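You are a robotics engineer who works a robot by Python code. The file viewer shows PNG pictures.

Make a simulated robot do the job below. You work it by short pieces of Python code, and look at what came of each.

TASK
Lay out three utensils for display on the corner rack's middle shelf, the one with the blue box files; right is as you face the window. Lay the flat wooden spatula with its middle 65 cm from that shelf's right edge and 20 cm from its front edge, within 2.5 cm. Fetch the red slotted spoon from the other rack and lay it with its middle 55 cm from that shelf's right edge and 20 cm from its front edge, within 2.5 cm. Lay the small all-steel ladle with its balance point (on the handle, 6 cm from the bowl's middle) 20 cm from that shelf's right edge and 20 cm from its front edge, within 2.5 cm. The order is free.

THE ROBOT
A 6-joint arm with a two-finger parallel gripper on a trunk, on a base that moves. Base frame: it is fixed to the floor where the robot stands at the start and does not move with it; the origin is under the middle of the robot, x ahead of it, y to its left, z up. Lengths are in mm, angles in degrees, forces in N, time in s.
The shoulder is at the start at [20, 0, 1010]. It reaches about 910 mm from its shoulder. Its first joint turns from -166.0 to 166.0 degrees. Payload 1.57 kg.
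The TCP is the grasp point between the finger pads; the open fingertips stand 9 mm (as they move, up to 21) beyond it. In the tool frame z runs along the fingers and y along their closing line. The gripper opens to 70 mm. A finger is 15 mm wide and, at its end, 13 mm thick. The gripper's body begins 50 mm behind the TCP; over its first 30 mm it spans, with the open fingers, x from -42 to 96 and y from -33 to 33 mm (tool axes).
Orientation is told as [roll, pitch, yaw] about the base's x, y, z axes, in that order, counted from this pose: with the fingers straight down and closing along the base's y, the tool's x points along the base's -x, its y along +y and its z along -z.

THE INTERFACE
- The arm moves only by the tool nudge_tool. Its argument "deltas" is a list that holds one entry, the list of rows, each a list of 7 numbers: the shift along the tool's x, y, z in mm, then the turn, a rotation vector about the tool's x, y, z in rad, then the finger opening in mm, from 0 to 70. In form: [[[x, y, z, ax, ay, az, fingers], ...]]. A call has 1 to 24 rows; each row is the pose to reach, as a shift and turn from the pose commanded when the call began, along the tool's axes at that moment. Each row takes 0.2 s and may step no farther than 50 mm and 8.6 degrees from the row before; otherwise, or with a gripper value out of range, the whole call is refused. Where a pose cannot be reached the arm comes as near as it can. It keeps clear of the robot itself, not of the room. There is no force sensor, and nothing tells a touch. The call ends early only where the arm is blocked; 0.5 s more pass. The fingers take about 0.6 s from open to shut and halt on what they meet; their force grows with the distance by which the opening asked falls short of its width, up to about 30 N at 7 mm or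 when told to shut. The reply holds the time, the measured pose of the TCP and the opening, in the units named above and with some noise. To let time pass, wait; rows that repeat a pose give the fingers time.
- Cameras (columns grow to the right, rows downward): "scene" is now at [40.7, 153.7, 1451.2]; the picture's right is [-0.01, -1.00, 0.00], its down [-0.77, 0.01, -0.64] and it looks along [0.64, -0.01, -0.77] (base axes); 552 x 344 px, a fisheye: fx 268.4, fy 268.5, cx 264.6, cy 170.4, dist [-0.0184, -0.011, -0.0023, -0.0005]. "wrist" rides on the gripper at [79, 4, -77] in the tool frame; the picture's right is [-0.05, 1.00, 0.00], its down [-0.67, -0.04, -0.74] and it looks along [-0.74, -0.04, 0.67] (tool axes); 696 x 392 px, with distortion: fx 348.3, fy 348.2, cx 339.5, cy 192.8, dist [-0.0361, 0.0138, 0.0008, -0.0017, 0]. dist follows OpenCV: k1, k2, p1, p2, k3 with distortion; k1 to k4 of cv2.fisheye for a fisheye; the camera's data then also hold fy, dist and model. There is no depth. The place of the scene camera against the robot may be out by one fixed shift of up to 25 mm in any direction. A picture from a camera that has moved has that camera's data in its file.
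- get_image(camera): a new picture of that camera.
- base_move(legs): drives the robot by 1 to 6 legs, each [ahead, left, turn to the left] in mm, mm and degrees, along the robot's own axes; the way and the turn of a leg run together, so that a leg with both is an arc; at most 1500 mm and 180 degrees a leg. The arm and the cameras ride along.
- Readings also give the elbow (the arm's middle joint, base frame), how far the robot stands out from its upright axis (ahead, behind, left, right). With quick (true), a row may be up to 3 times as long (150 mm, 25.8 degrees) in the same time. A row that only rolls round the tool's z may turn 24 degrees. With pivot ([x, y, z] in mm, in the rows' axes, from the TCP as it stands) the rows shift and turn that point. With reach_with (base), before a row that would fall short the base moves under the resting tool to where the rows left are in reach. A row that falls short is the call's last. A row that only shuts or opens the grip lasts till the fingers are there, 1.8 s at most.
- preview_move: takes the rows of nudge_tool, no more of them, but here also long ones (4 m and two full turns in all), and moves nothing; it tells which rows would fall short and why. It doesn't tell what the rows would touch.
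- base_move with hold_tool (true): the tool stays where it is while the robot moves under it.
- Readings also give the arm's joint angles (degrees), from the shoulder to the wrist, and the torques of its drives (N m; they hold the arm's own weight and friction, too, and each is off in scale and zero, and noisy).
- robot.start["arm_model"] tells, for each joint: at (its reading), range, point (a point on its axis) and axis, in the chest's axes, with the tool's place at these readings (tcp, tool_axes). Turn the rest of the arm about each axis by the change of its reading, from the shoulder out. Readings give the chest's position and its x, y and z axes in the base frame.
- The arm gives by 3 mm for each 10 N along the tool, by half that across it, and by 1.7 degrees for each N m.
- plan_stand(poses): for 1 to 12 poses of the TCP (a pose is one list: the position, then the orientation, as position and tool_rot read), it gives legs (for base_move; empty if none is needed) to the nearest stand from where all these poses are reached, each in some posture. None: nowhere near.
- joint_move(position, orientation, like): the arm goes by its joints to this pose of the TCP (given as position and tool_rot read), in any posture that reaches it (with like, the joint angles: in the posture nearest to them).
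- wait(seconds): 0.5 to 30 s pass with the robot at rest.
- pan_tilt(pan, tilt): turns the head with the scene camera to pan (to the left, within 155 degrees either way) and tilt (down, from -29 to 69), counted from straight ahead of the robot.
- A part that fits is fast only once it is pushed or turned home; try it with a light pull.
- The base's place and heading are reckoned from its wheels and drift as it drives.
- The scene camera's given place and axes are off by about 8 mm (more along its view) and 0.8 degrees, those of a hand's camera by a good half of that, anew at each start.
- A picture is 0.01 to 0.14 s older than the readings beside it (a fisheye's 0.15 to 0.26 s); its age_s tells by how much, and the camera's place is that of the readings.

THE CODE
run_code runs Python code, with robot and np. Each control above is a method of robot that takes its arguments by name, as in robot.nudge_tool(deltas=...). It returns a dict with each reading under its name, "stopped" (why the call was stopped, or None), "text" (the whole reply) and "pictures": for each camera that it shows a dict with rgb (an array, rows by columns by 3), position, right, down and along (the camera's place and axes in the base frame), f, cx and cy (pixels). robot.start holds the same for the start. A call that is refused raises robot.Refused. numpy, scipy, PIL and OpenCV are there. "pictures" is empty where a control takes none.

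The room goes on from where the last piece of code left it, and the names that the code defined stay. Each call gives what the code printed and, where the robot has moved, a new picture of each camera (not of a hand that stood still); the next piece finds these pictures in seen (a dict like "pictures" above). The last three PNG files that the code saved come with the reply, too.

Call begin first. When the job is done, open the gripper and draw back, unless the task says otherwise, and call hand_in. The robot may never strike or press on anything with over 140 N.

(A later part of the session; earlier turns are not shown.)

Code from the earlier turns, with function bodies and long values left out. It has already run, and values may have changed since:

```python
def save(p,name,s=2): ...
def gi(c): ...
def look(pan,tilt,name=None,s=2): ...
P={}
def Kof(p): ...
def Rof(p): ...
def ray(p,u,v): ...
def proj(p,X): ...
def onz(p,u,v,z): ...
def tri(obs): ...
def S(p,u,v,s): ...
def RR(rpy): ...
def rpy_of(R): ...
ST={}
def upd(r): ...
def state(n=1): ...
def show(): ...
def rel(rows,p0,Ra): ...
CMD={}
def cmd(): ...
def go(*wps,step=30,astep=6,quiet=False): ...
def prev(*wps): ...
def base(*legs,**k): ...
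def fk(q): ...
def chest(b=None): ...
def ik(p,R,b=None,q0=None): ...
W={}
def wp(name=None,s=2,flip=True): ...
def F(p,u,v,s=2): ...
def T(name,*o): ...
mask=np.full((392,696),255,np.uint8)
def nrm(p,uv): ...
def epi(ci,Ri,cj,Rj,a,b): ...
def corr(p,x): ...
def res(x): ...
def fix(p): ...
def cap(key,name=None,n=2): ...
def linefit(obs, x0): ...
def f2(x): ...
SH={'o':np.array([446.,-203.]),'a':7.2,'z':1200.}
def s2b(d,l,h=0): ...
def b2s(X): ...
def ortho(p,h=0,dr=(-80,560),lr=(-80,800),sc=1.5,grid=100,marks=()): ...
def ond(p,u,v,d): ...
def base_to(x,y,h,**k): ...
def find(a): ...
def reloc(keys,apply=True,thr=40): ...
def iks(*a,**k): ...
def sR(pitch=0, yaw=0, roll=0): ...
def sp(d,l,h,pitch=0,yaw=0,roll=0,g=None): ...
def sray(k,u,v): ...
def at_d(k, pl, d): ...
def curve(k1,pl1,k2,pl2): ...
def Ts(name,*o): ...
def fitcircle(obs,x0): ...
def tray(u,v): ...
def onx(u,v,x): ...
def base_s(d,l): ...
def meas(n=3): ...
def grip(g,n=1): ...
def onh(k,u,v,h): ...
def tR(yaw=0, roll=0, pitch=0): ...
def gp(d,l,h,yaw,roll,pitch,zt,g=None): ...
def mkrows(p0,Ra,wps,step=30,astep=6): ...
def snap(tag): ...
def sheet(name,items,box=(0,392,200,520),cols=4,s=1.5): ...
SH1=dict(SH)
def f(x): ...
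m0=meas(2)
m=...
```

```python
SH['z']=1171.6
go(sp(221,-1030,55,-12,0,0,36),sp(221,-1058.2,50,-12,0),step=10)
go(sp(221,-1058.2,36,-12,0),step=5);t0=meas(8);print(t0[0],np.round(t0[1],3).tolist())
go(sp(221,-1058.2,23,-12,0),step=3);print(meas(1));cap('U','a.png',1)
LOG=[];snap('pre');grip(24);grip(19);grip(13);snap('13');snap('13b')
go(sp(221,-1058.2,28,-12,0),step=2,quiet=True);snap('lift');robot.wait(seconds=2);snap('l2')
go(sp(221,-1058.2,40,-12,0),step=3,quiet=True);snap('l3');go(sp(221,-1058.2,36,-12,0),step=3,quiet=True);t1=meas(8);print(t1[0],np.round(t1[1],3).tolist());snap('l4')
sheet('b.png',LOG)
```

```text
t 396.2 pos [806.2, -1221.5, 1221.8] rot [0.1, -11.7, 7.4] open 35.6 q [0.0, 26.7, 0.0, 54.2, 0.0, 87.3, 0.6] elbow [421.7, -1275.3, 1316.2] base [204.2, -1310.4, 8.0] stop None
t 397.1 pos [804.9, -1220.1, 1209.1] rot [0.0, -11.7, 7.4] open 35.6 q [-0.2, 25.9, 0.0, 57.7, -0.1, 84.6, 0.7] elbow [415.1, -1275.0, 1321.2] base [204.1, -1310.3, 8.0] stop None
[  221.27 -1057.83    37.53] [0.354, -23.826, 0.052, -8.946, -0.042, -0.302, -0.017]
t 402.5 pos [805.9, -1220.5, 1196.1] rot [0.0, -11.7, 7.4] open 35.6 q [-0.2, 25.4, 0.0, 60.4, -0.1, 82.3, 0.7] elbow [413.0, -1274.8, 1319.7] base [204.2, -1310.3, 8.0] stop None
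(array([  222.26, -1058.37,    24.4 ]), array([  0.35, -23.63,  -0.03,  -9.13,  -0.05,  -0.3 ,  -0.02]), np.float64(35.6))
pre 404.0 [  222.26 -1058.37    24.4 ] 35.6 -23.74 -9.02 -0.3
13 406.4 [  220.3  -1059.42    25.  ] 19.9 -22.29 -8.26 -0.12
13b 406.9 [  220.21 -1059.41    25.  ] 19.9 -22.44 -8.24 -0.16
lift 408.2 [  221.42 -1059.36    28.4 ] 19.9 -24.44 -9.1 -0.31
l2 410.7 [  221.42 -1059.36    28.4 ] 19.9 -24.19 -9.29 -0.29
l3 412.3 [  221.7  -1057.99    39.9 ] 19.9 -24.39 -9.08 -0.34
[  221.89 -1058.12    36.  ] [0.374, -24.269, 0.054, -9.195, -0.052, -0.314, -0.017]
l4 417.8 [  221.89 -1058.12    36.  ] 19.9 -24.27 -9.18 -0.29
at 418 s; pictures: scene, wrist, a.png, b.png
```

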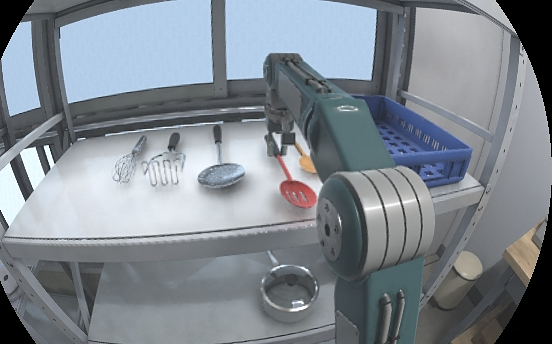

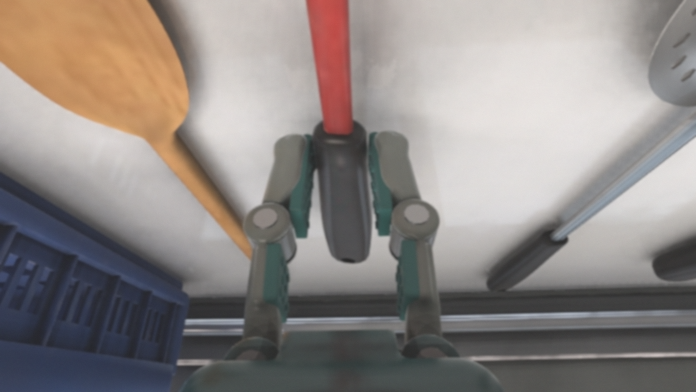

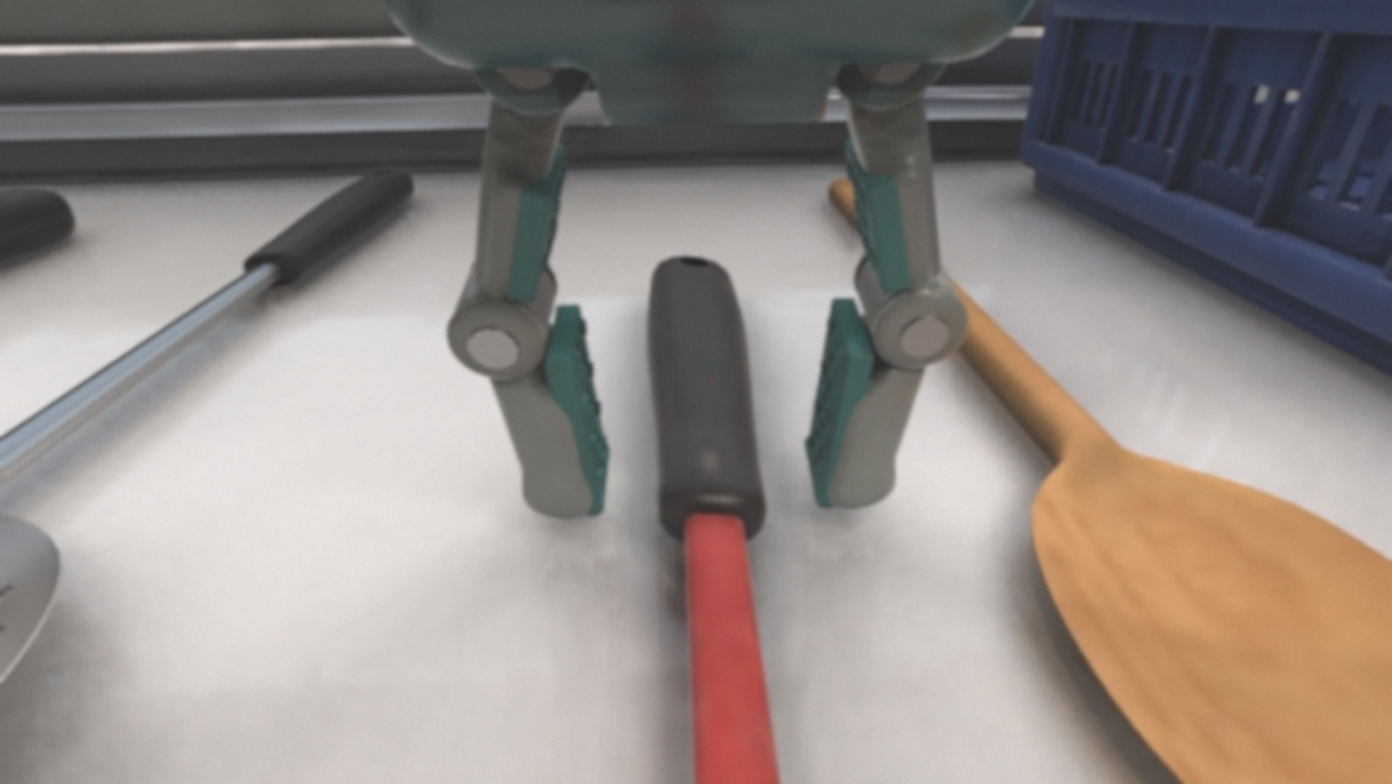

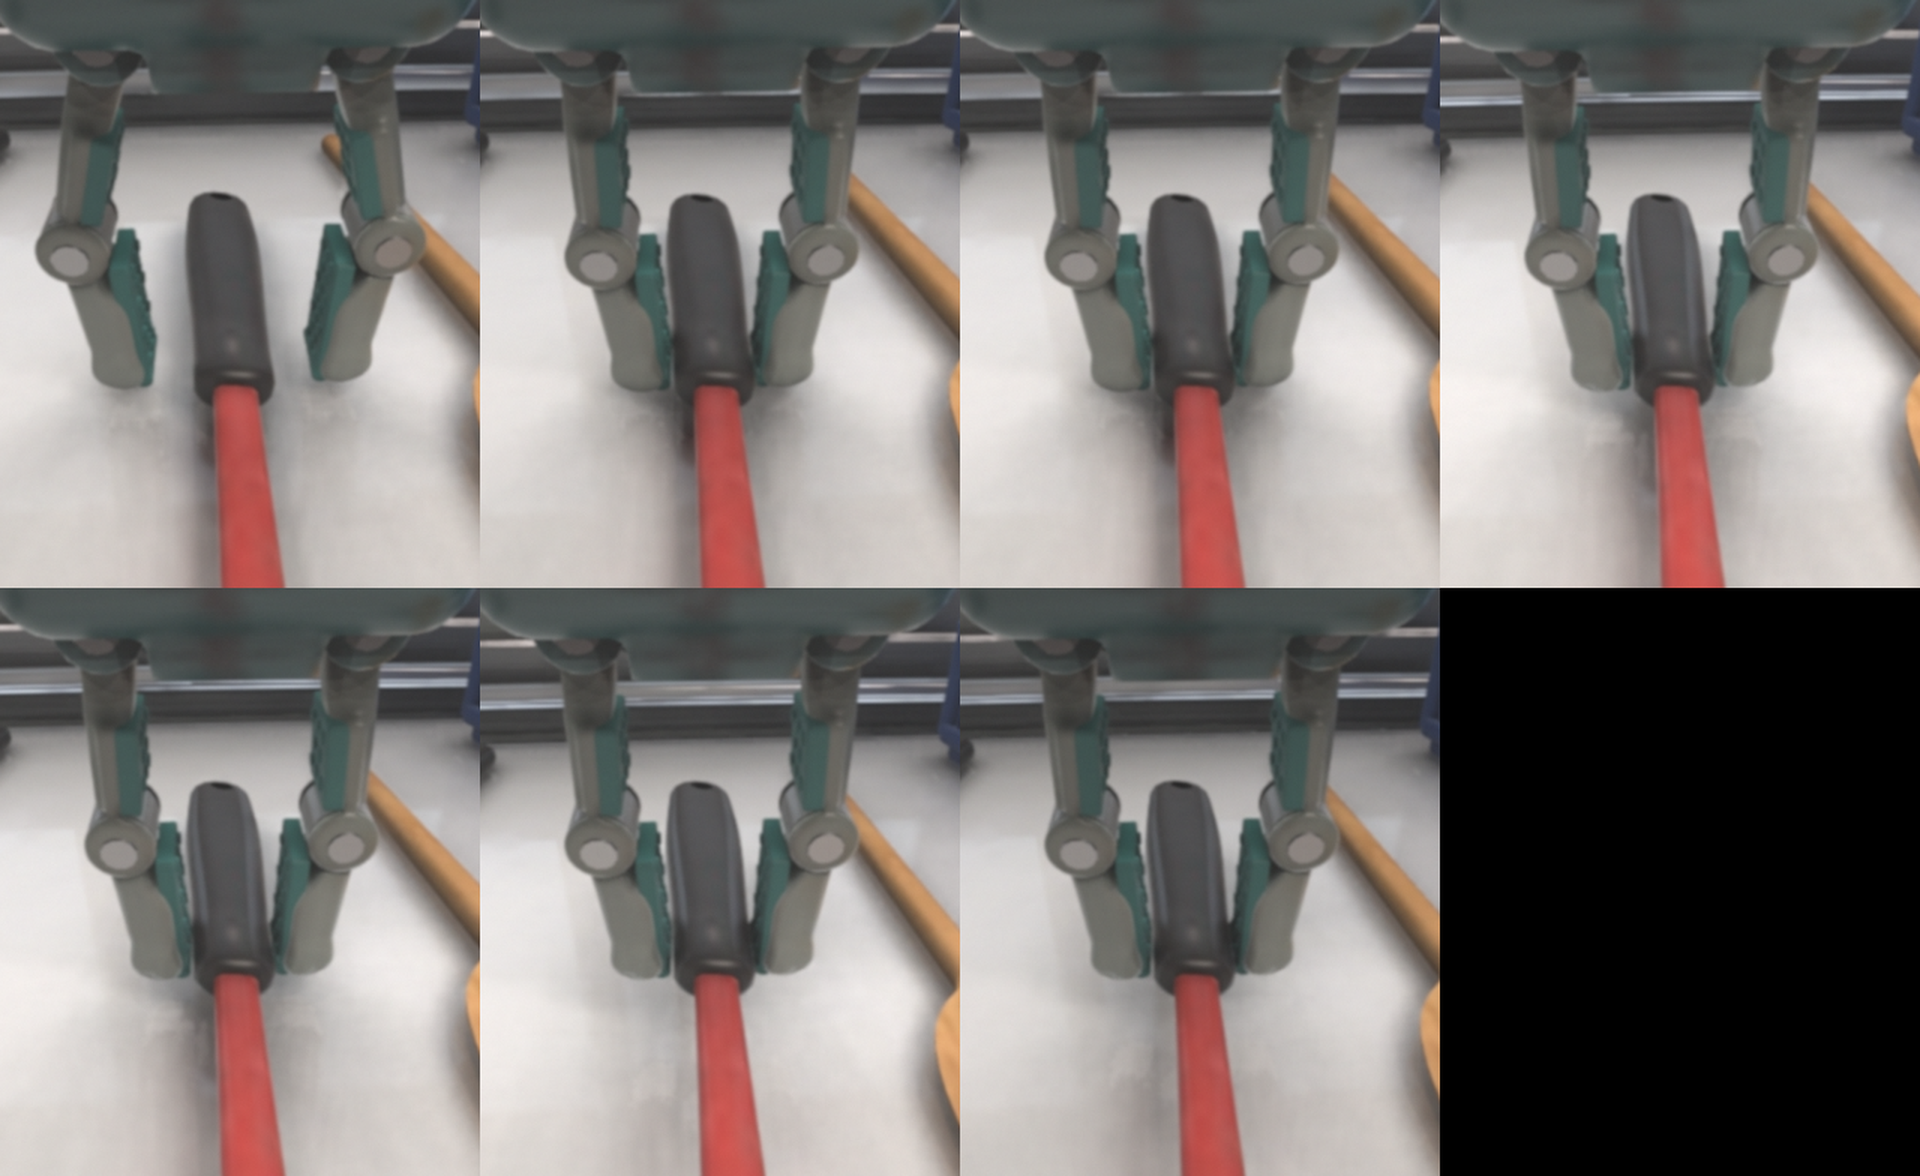

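```python
t1=meas(40);print(t1[0],np.round(t1[1],4).tolist())
go(sp(221,-1058.6,26,-12,0),step=2,quiet=True);print(meas(1))
go(sp(221,-1058.6,23.6,-12,0),step=2,quiet=True);print(meas(1))
grip(20);grip(30)
go(sp(221,-1058.2,40,-12,0),step=3,quiet=True);go(sp(221,-1058.2,36,-12,0),step=3,quiet=True);t0=meas(40);print(t0[0],np.round(t0[1],4).tolist());print(np.round(t1[1]-t0[1],4).tolist())
go(sp(221,-1058.6,24,-12,0,0,25),step=3,quiet=True);m0=meas(1);print(m0)
for h in (22,21,20,19):
    go(sp(221,-1058.6,h,-12),quiet=True);m=meas(1);print(h,m[0],m[1][1])
    if m[0][2]<22 or m[1][1]-m0[1][1]>1.2: break
LOG=[];snap('pre');grip(19);grip(13);snap('13')
go(sp(221,-1058.6,28,-12,0),step=2,quiet=True);snap('lift')
go(sp(221,-1058.6,40,-12,0),step=3,quiet=True);robot.wait(seconds=3);snap('l3')
sheet('b.png',LOG)
```

```text
[  221.89 -1058.12    36.  ] [0.3488, -24.2762, 0.041, -9.1848, -0.0453, -0.3108, -0.0178]
(array([  222.85, -1057.74,    26.6 ]), array([  0.37, -24.3 ,  -0.04,  -9.28,  -0.05,  -0.29,  -0.01]), np.float64(19.9))
(array([  221.38, -1058.15,    23.5 ]), array([  0.41, -24.28,   0.12,  -8.93,  -0.12,  -0.48,  -0.03]), np.float64(19.9))
[  220.2  -1058.66    36.9 ] [0.394, -23.7473, 0.0483, -8.923, -0.0345, -0.3055, -0.0165]
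[-0.0453, -0.529, -0.0073, -0.2618, -0.0108, -0.0053, -0.0013]
(array([  221.45, -1058.36,    24.5 ]), array([  0.37, -23.62,   0.09,  -9.11,  -0.02,  -0.27,  -0.02]), np.float64(25.3))
22 [  220.89 -1058.79    22.2 ] -23.39
21 [  220.89 -1058.79    21.6 ] -23.78
pre 470.1 [  220.89 -1058.79    21.6 ] 25.3 -23.71 -9.01 -0.3
13 472.0 [  221.  -1058.7    22.1] 20.2 -22.43 -8.2 -0.12
lift 473.8 [  222.06 -1058.34    29.5 ] 20.2 -24.33 -9.15 -0.32
l3 478.5 [  220.69 -1059.57    40.3 ] 20.2 -24.35 -9.17 -0.28
at 478 s; pictures: scene, wrist, b.png
```

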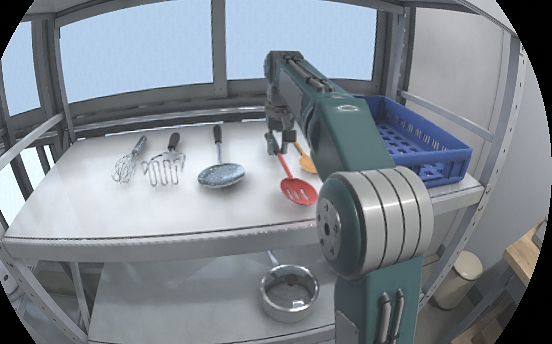

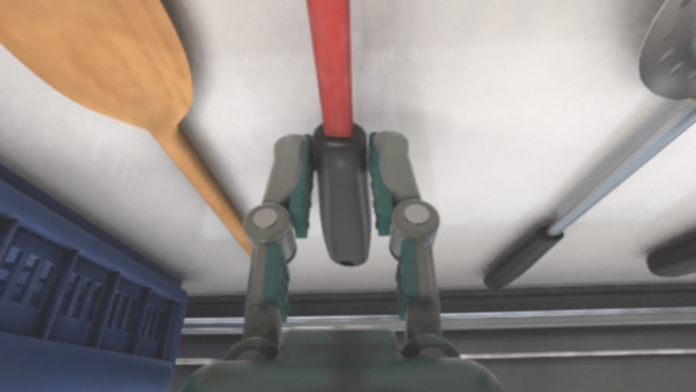

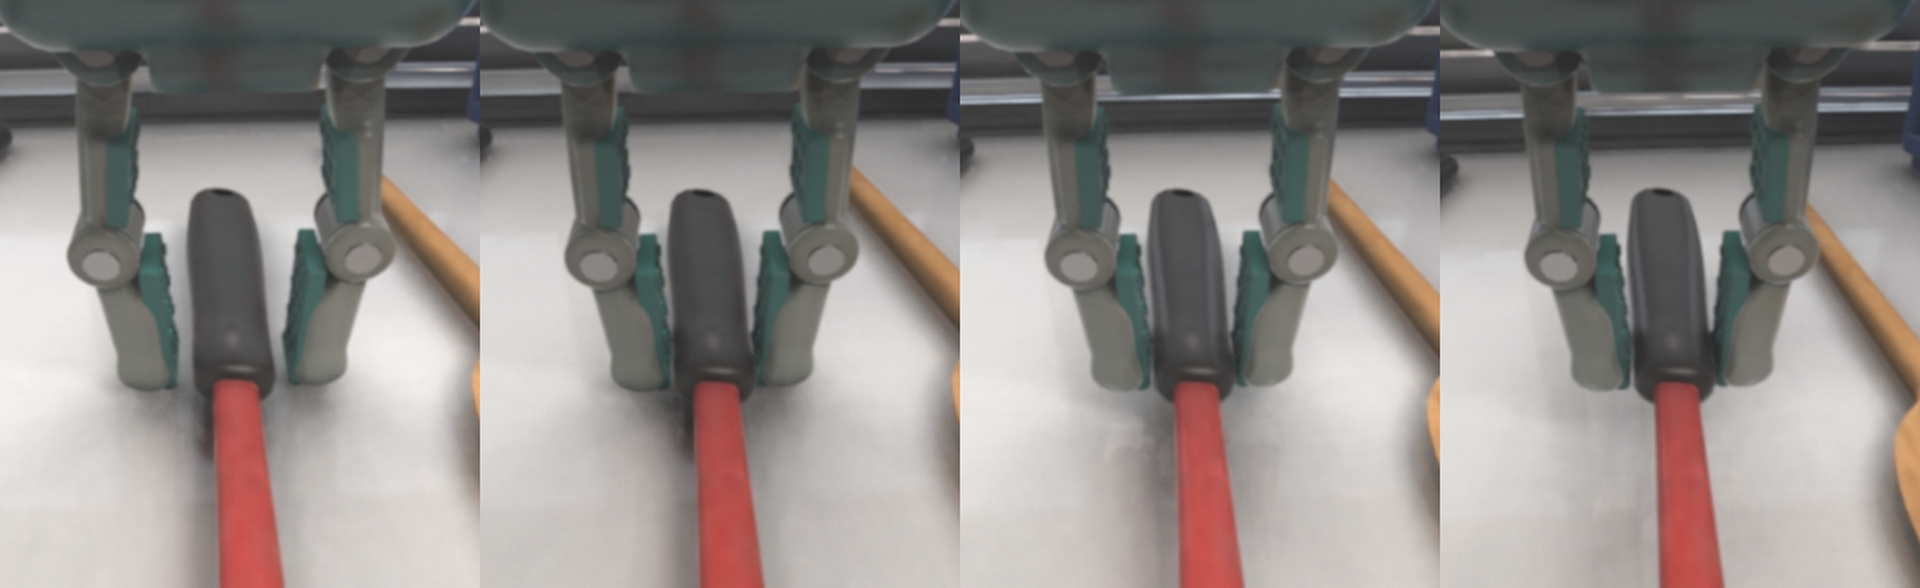

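```python
LOG=[LOG[-1]]
go(sp(221,-1058.6,70,-12,0),step=6,quiet=True)
go(sp(100,-1062,105,-12,0),step=10,quiet=True);snap('in')
robot.wait(seconds=5);snap('wait')
base([-330,0,0]);snap('back');print(b2s(ST['robot x, y, heading'])[:2],ST['stands out'])
sheet('a.png',LOG)
P['t']=look(70,35,'b.png',2)
```

```text
in 483.2 [  101.5  -1060.72   106.4 ] 20.2 -16.17 -9.1 -0.31
wait 488.7 [  101.5  -1060.72   106.4 ] 20.2 -16.52 -8.97 -0.3
t 491.0 pos [355.7, -1283.9, 1277.0] rot [0.0, -11.7, 7.9] open 20.2 q [0.2, 6.4, 0.0, 73.5, 0.1, 88.3, 0.0] elbow [-27.8, -1341.2, 1366.3] base [-127.4, -1351.0, 8.2] stop None
back 491.5 [ -232.47 -1062.04   105.6 ] 20.2 -16.95 -9.02 -0.33
[ -720.1  -1065.08] [513.0, 367.0, 331.0, 330.0]
at 494 s; pictures: scene, wrist, a.png, b.png
```

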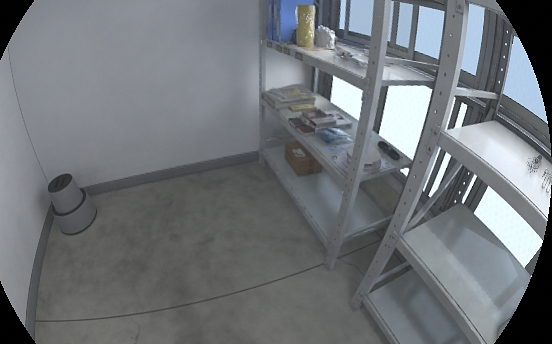

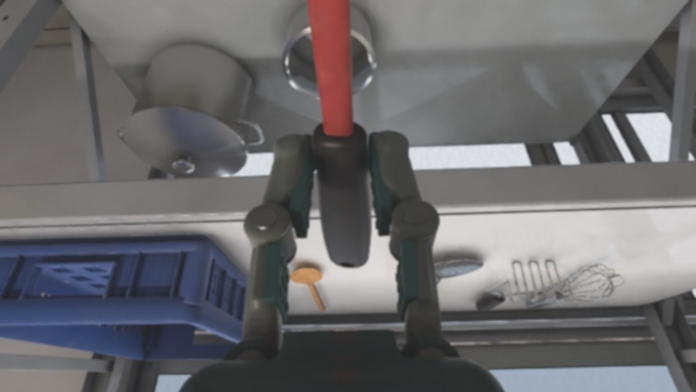

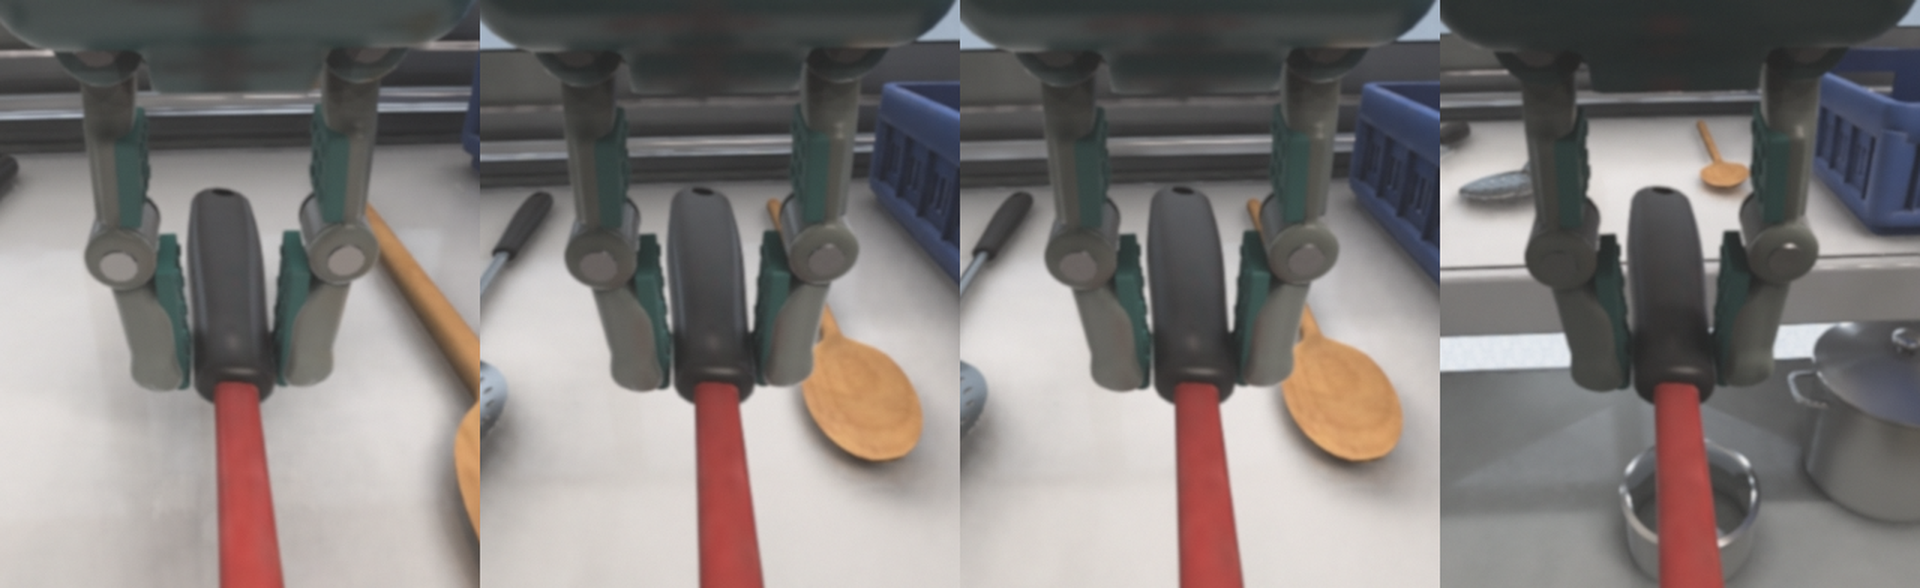

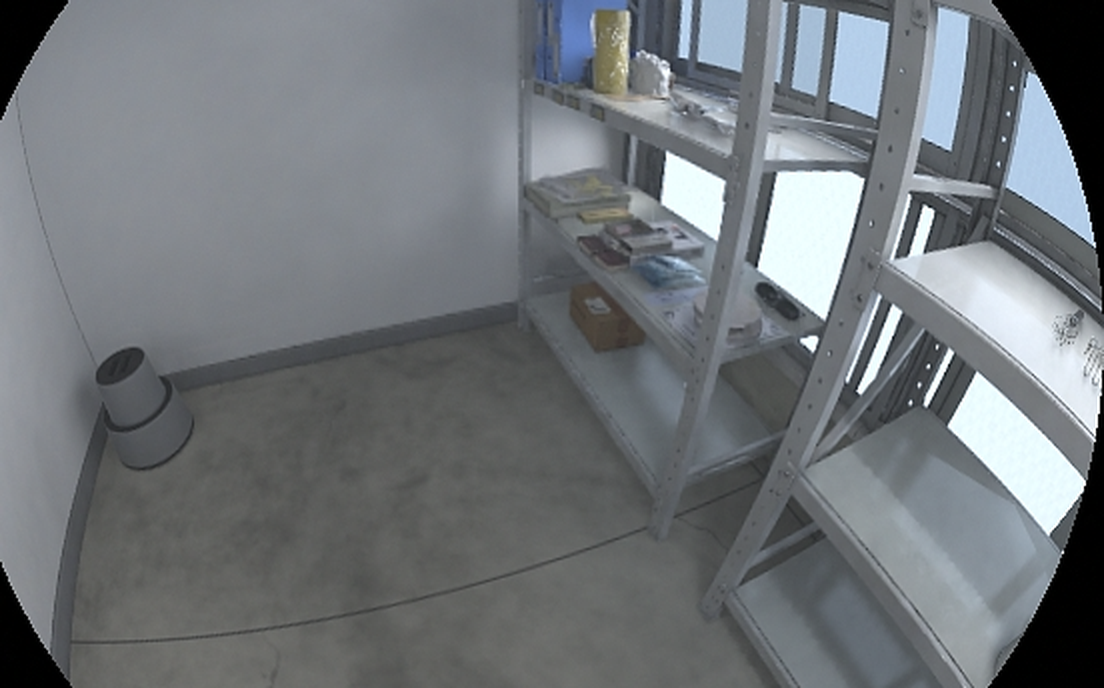

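```python
robot.pan_tilt(pan=0,tilt=30)
SH.update(SH1);LOG=[LOG[-1]]
base([0,780,0]);snap('half');print(b2s(ST['robot x, y, heading'])[:2])
base([0,750,0]);snap('there');print(b2s(ST['robot x, y, heading'])[:2])
mask0=mask.copy();mask=mask0.copy();mask[0:392,230:450]=0
cap('V','a.png');reloc(['V'],thr=60);print(b2s(ST['robot x, y, heading'])[:2],b2s(ST['position']))
ortho(W['V'],h=0,dr=(-60,400),lr=(-60,900),sc=1.5,grid=50).save('b.png')
```

```text
t 500.5 pos [247.3, -511.6, 1277.2] rot [0.0, -11.9, 8.2] open 20.2 q [0.2, 6.3, 0.0, 73.6, 0.1, 88.3, 0.1] elbow [-133.2, -566.1, 1365.7] base [-230.6, -583.6, 8.7] stop None
half 501.0 [-239.02 -283.62   77.1 ] 20.2 -16.7 -8.92 -0.32
[-721.51 -291.28]
t 505.7 pos [134.2, 231.8, 1277.3] rot [0.1, -11.9, 8.6] open 20.2 q [0.2, 6.3, 0.0, 73.5, 0.1, 88.3, 0.0] elbow [-248.3, 171.7, 1367.0] base [-342.7, 155.0, 9.0] stop None
there 506.2 [-252.77  465.68   77.1 ] 20.2 -16.62 -8.9 -0.31
[-735.52  456.04]
reloc [ 432.27 -185.29    8.81] n 29 inl 0.72 was [ 446.48 -200.52] 7.55175391299715
[-713.77  454.72] [-230.92  453.79   77.1 ]
at 507 s; pictures: scene, wrist, a.png, b.png
```

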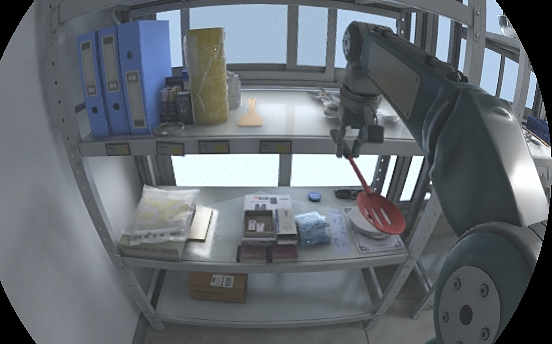

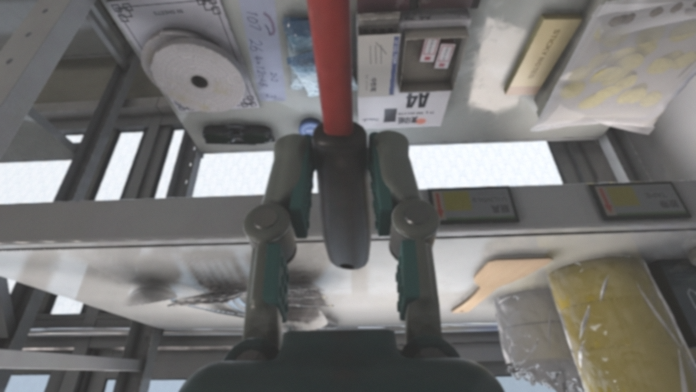

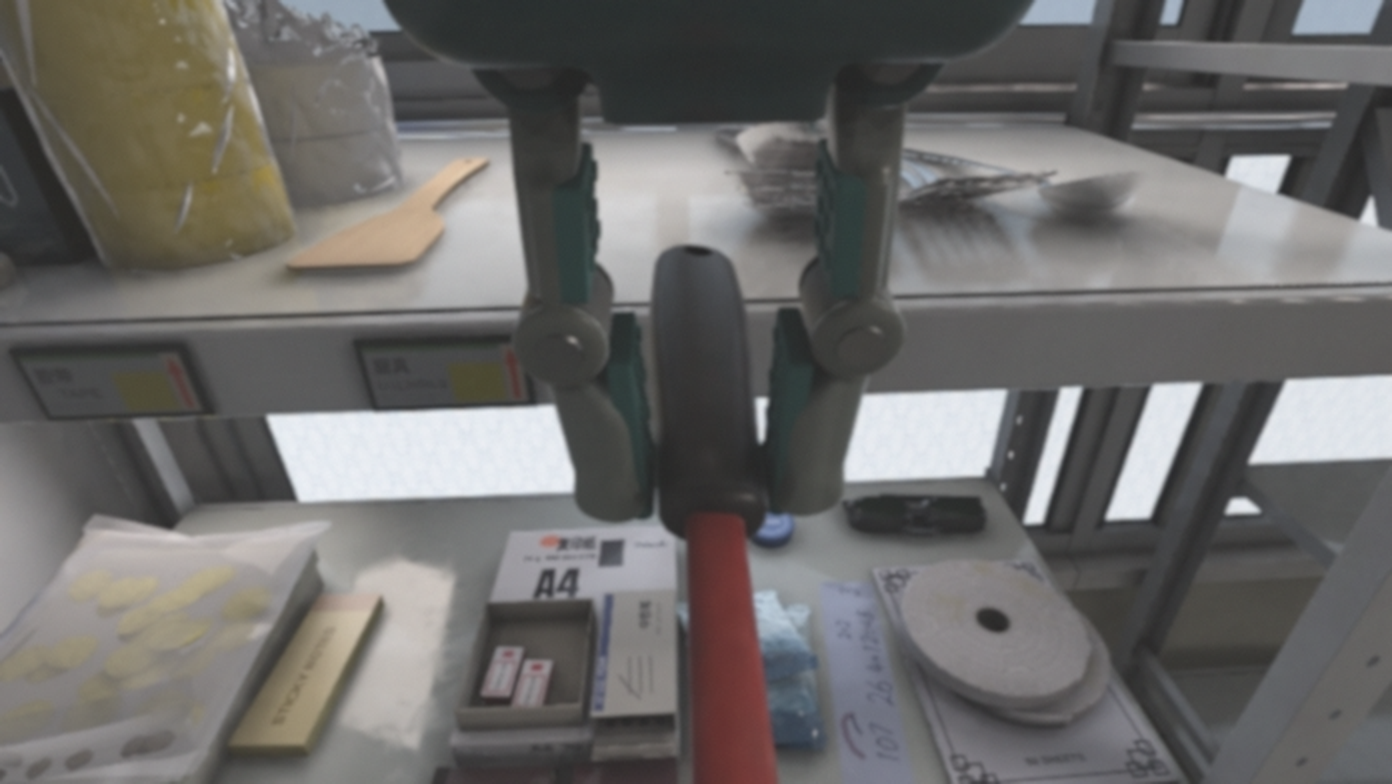

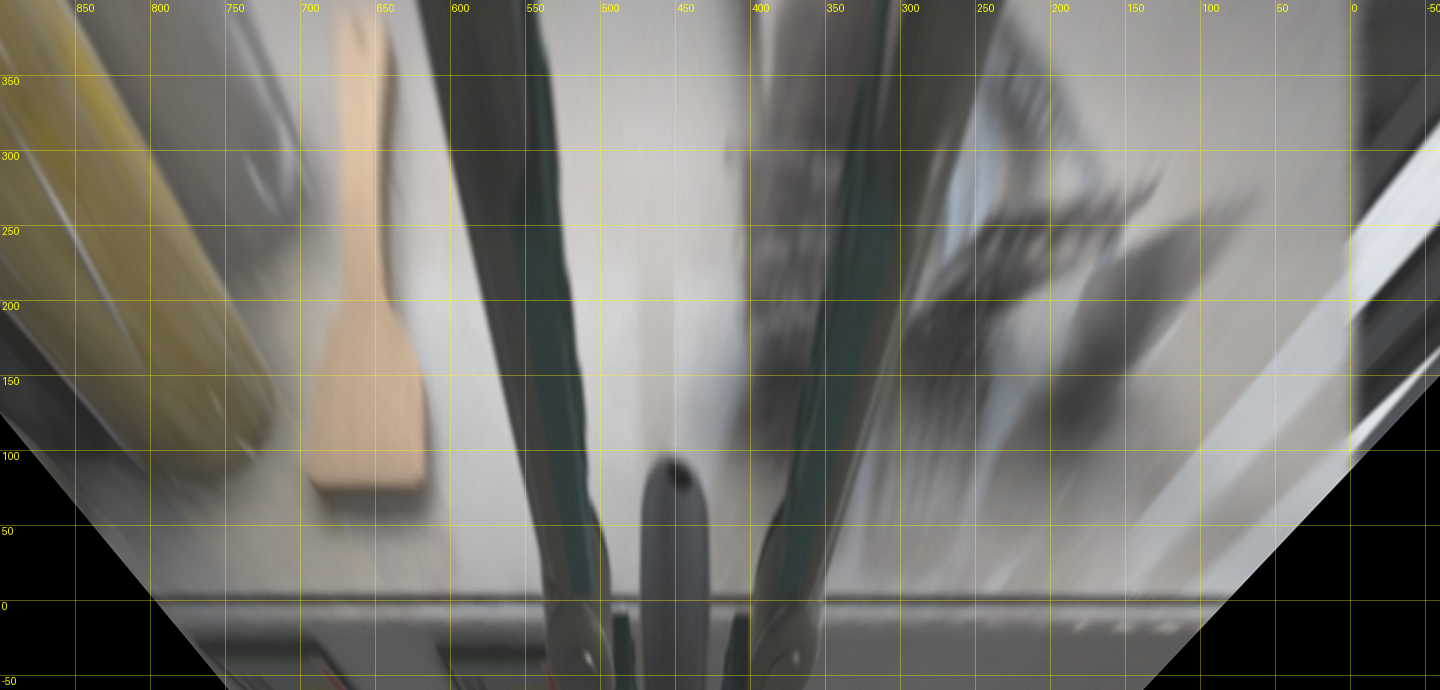

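```python
base_s(-713,535)
cap('W',n=1);reloc(['V','W']);reloc(['W'],apply=False)
base_s(-470,535);print(b2s(ST['position']))
cap('X','a.png',1)
base_s(-382,535);print(b2s(ST['position']))
robot.wait(seconds=1);CMD.clear()
go(sp(130,545,78,-12),step=10)
cap('Y','b.png',1);ortho(W['Y'],h=7,dr=(0,450),lr=(350,750),sc=2.5,grid=50).save('c.png')
```

```text
[ 1.  80.3 -0.2]
t 508.8 pos [119.1, 328.7, 1277.2] rot [-0.7, -11.7, 9.0] open 20.2 q [0.4, 6.3, 0.0, 73.5, 0.2, 88.3, -0.3] elbow [-258.2, 253.7, 1367.5] base [-358.5, 235.2, 9.1] stop None
base in shelf frame [-717.08  536.59]
reloc [ 431.98 -181.71    8.79] n 64 inl 0.69 was [ 432.27 -185.29] 8.805964003840854
reloc [ 432.21 -180.78    8.97] n 36 inl 0.86 was [ 431.98 -181.71] 8.79094649161054
[243.7  -4.7  -0.1]
t 511.8 pos [367.2, 349.5, 1277.3] rot [-0.1, -11.8, 8.6] open 20.2 q [-0.3, 6.4, 0.0, 73.6, 0.0, 88.2, 0.3] elbow [-13.3, 288.0, 1365.3] base [-110.6, 270.9, 8.6] stop None
base in shelf frame [-467.03  530.21]
[ 17.17 534.87  77.3 ]
[84.9  5.2  0.2]
t 513.2 pos [454.6, 369.5, 1276.5] rot [0.0, -11.5, 8.7] open 20.2 q [-0.2, 6.4, 0.0, 73.6, 0.0, 88.4, 0.3] elbow [74.7, 308.6, 1365.0] base [-23.0, 293.1, 8.2] stop None
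base in shelf frame [-377.07  538.76]
[106.6  541.27  76.5 ]
t 516.2 pos [477.1, 376.5, 1276.1] rot [0.0, -11.7, 8.6] open 20.2 q [-1.0, 10.5, 0.0, 68.5, -0.2, 89.2, 1.0] elbow [97.5, 309.4, 1357.0] base [-23.3, 292.9, 8.2] stop None
at 517 s; pictures: scene, wrist, a.png, b.png, c.png
```

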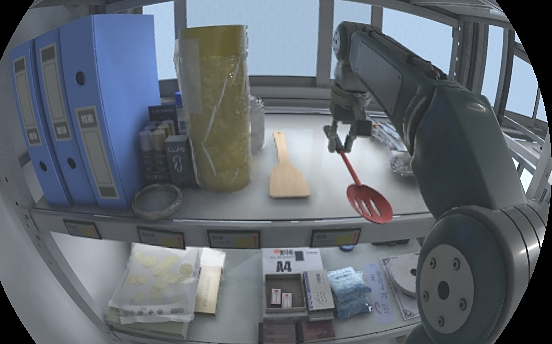

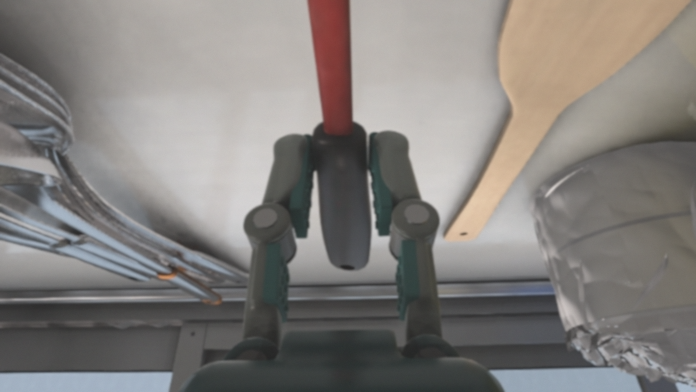

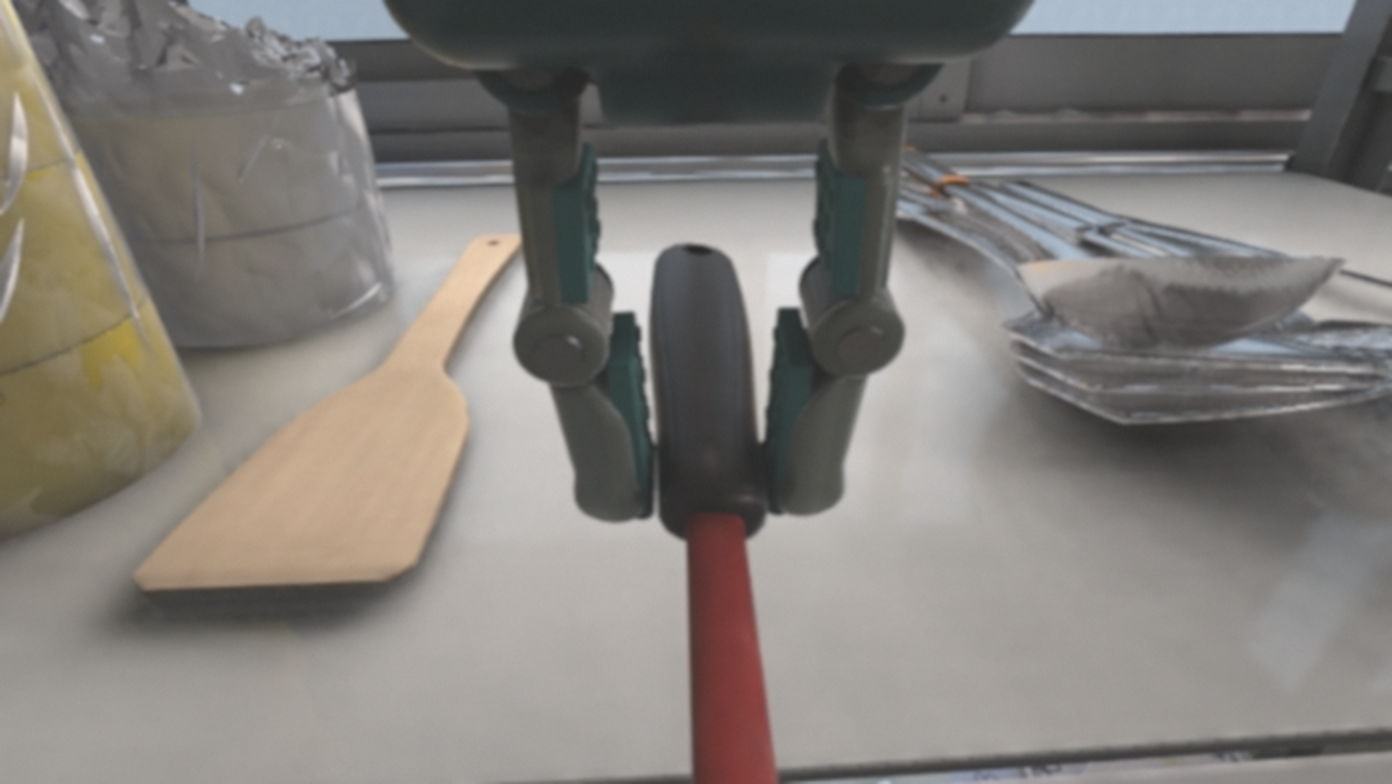

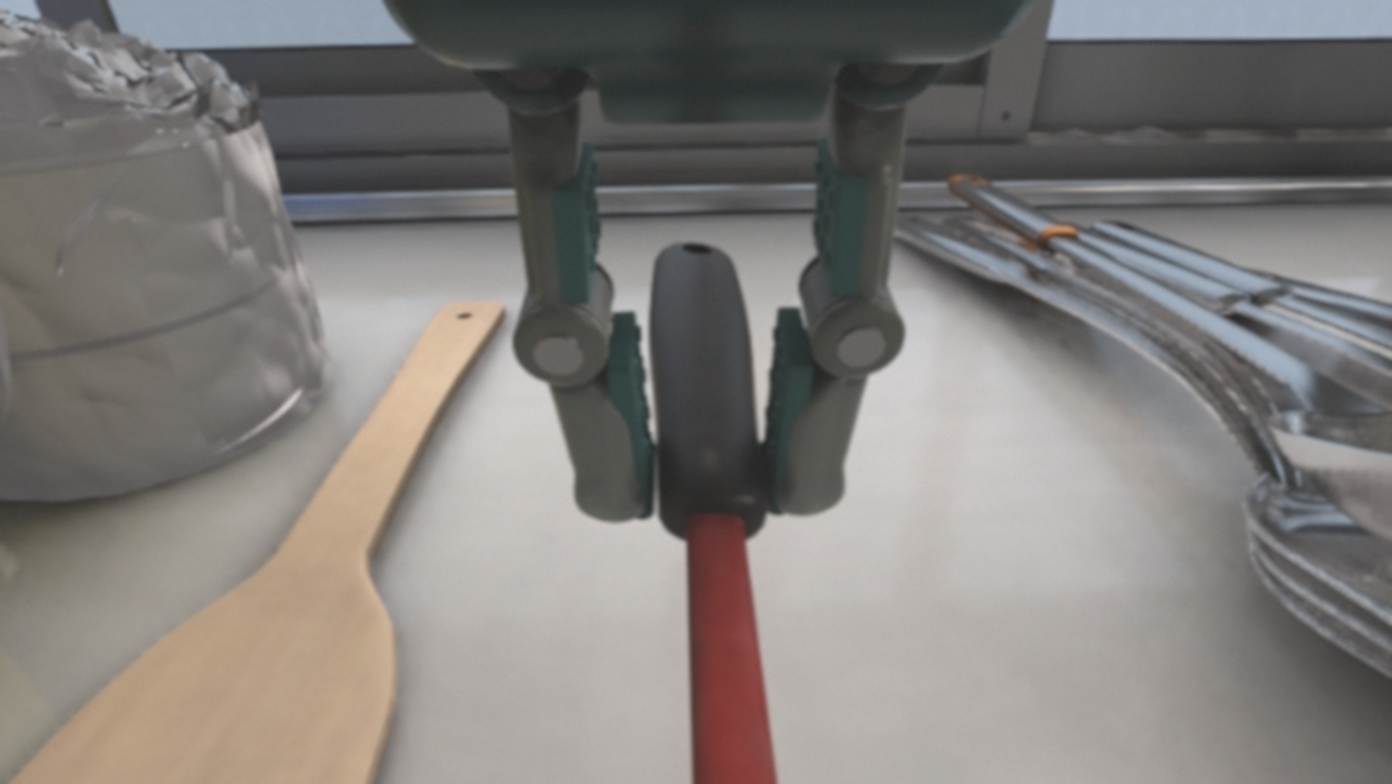

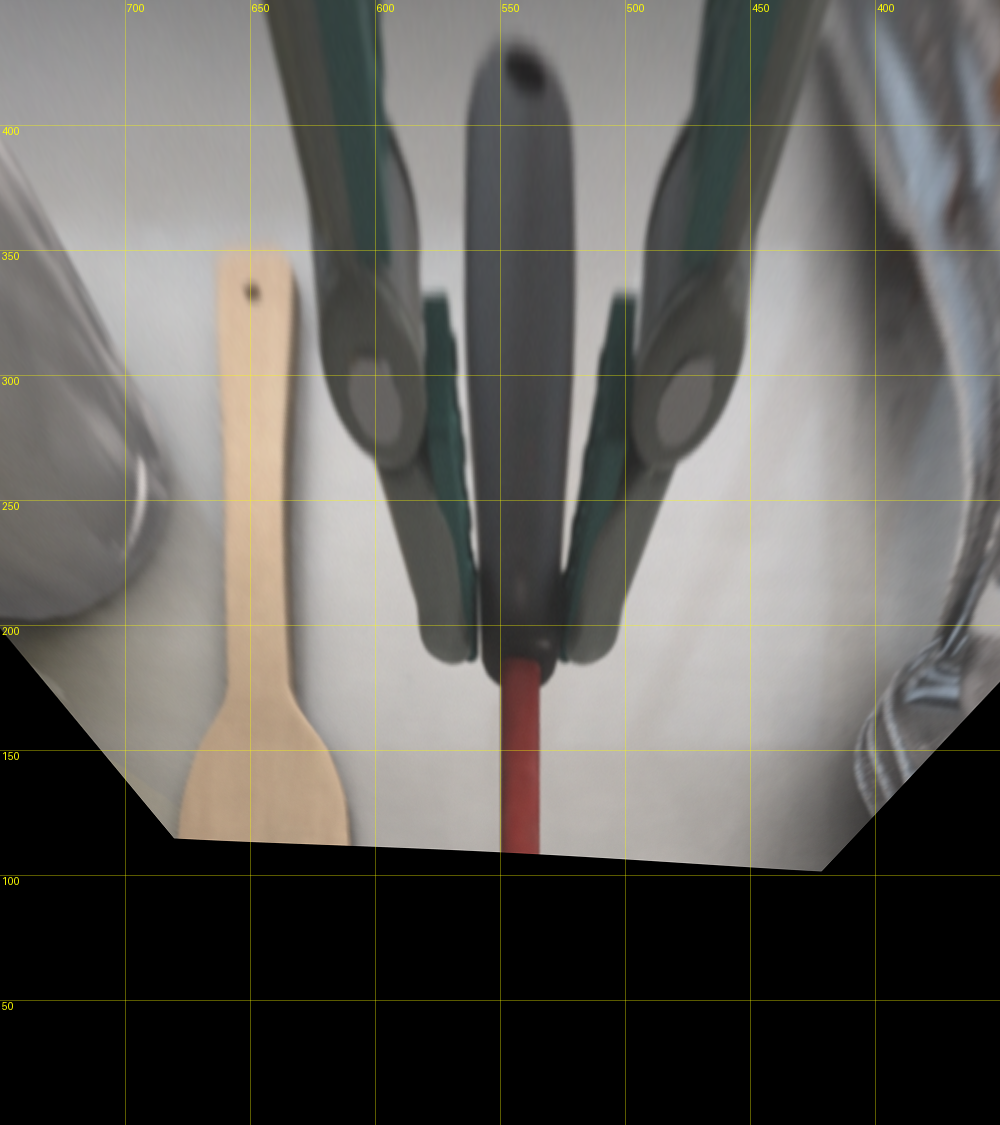

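```python
LOG=[]
go(sp(239.5,549.5,55,-10.5),step=8);go(sp(239.5,549.5,33,-10.5),step=3);m0=meas(2);print(m0);snap('above')
for h in (29,26.5,24.5,23,22,21,20):
    go(sp(239.5,549.5,h,-10.5),step=2,quiet=True);m=meas(1);print(h,m[0],m[1])
    if m[1][1]-m0[1][1]>1.3: break
snap('down');grip(20);grip(26);snap('26');grip(36);snap('36')
go(sp(238,549.5,55,-10.5),step=5,quiet=True);snap('up')
sheet('a.png',LOG,cols=5,s=1.2)
go(sp(150,548,100,-10,0,0,70),sp(20,548,115,-2),step=15)
p=cap('Z','b.png');ortho(p,h=12,dr=(-30,420),lr=(380,750),sc=2.5,grid=50).save('c.png')
```

```text
t 520.0 pos [584.5, 398.6, 1253.7] rot [-0.1, -10.7, 8.6] open 20.2 q [-1.3, 34.2, 0.0, 36.3, -0.3, 98.7, 1.2] elbow [226.8, 336.3, 1288.1] base [-23.2, 292.9, 8.2] stop None
t 522.0 pos [585.1, 396.3, 1230.5] rot [-0.1, -10.3, 8.7] open 20.2 q [-1.3, 31.9, 0.0, 44.0, -0.3, 93.8, 1.3] elbow [217.5, 332.3, 1295.8] base [-23.2, 292.9, 8.2] stop None
(array([240.11, 547.79,  30.3 ]), array([  0.37, -26.  ,  -0.01,  -8.71,  -0.04,  -0.25,  -0.01]), np.float64(20.2))
above 523.5 [240.15 547.74  30.3 ] 20.2 -25.89 -8.79 -0.26
29 [239.12 548.91  28.3 ] [  0.35 -25.61   0.    -8.86  -0.05  -0.24  -0.02]
26.5 [241.1  549.31  25.  ] [  0.34 -25.83   0.11  -8.71  -0.05  -0.38  -0.03]
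24.5 [240.05 548.36  25.1 ] [  0.48 -23.24   0.07  -7.25  -0.1   -0.21  -0.01]
down 527.3 [239.95 548.38  25.1 ] 20.2 -23.21 -7.22 -0.19
26 529.3 [239.83 549.61  23.4 ] 25.9 -25.32 -8.66 -0.24
36 530.5 [239.69 548.01  23.2 ] 36.1 -25.18 -8.63 -0.25
up 532.7 [238.03 549.69  53.9 ] 36.1 -26.05 -8.04 -0.27
t 536.5 pos [369.3, 362.3, 1316.1] rot [0.3, -1.7, 8.8] open 70.2 q [-1.4, 0.1, 0.0, 74.0, 0.3, 104.1, 1.5] elbow [34.3, 301.1, 1373.8] base [-23.3, 292.9, 8.2] stop None
at 537 s; pictures: scene, wrist, a.png, b.png, c.png
```

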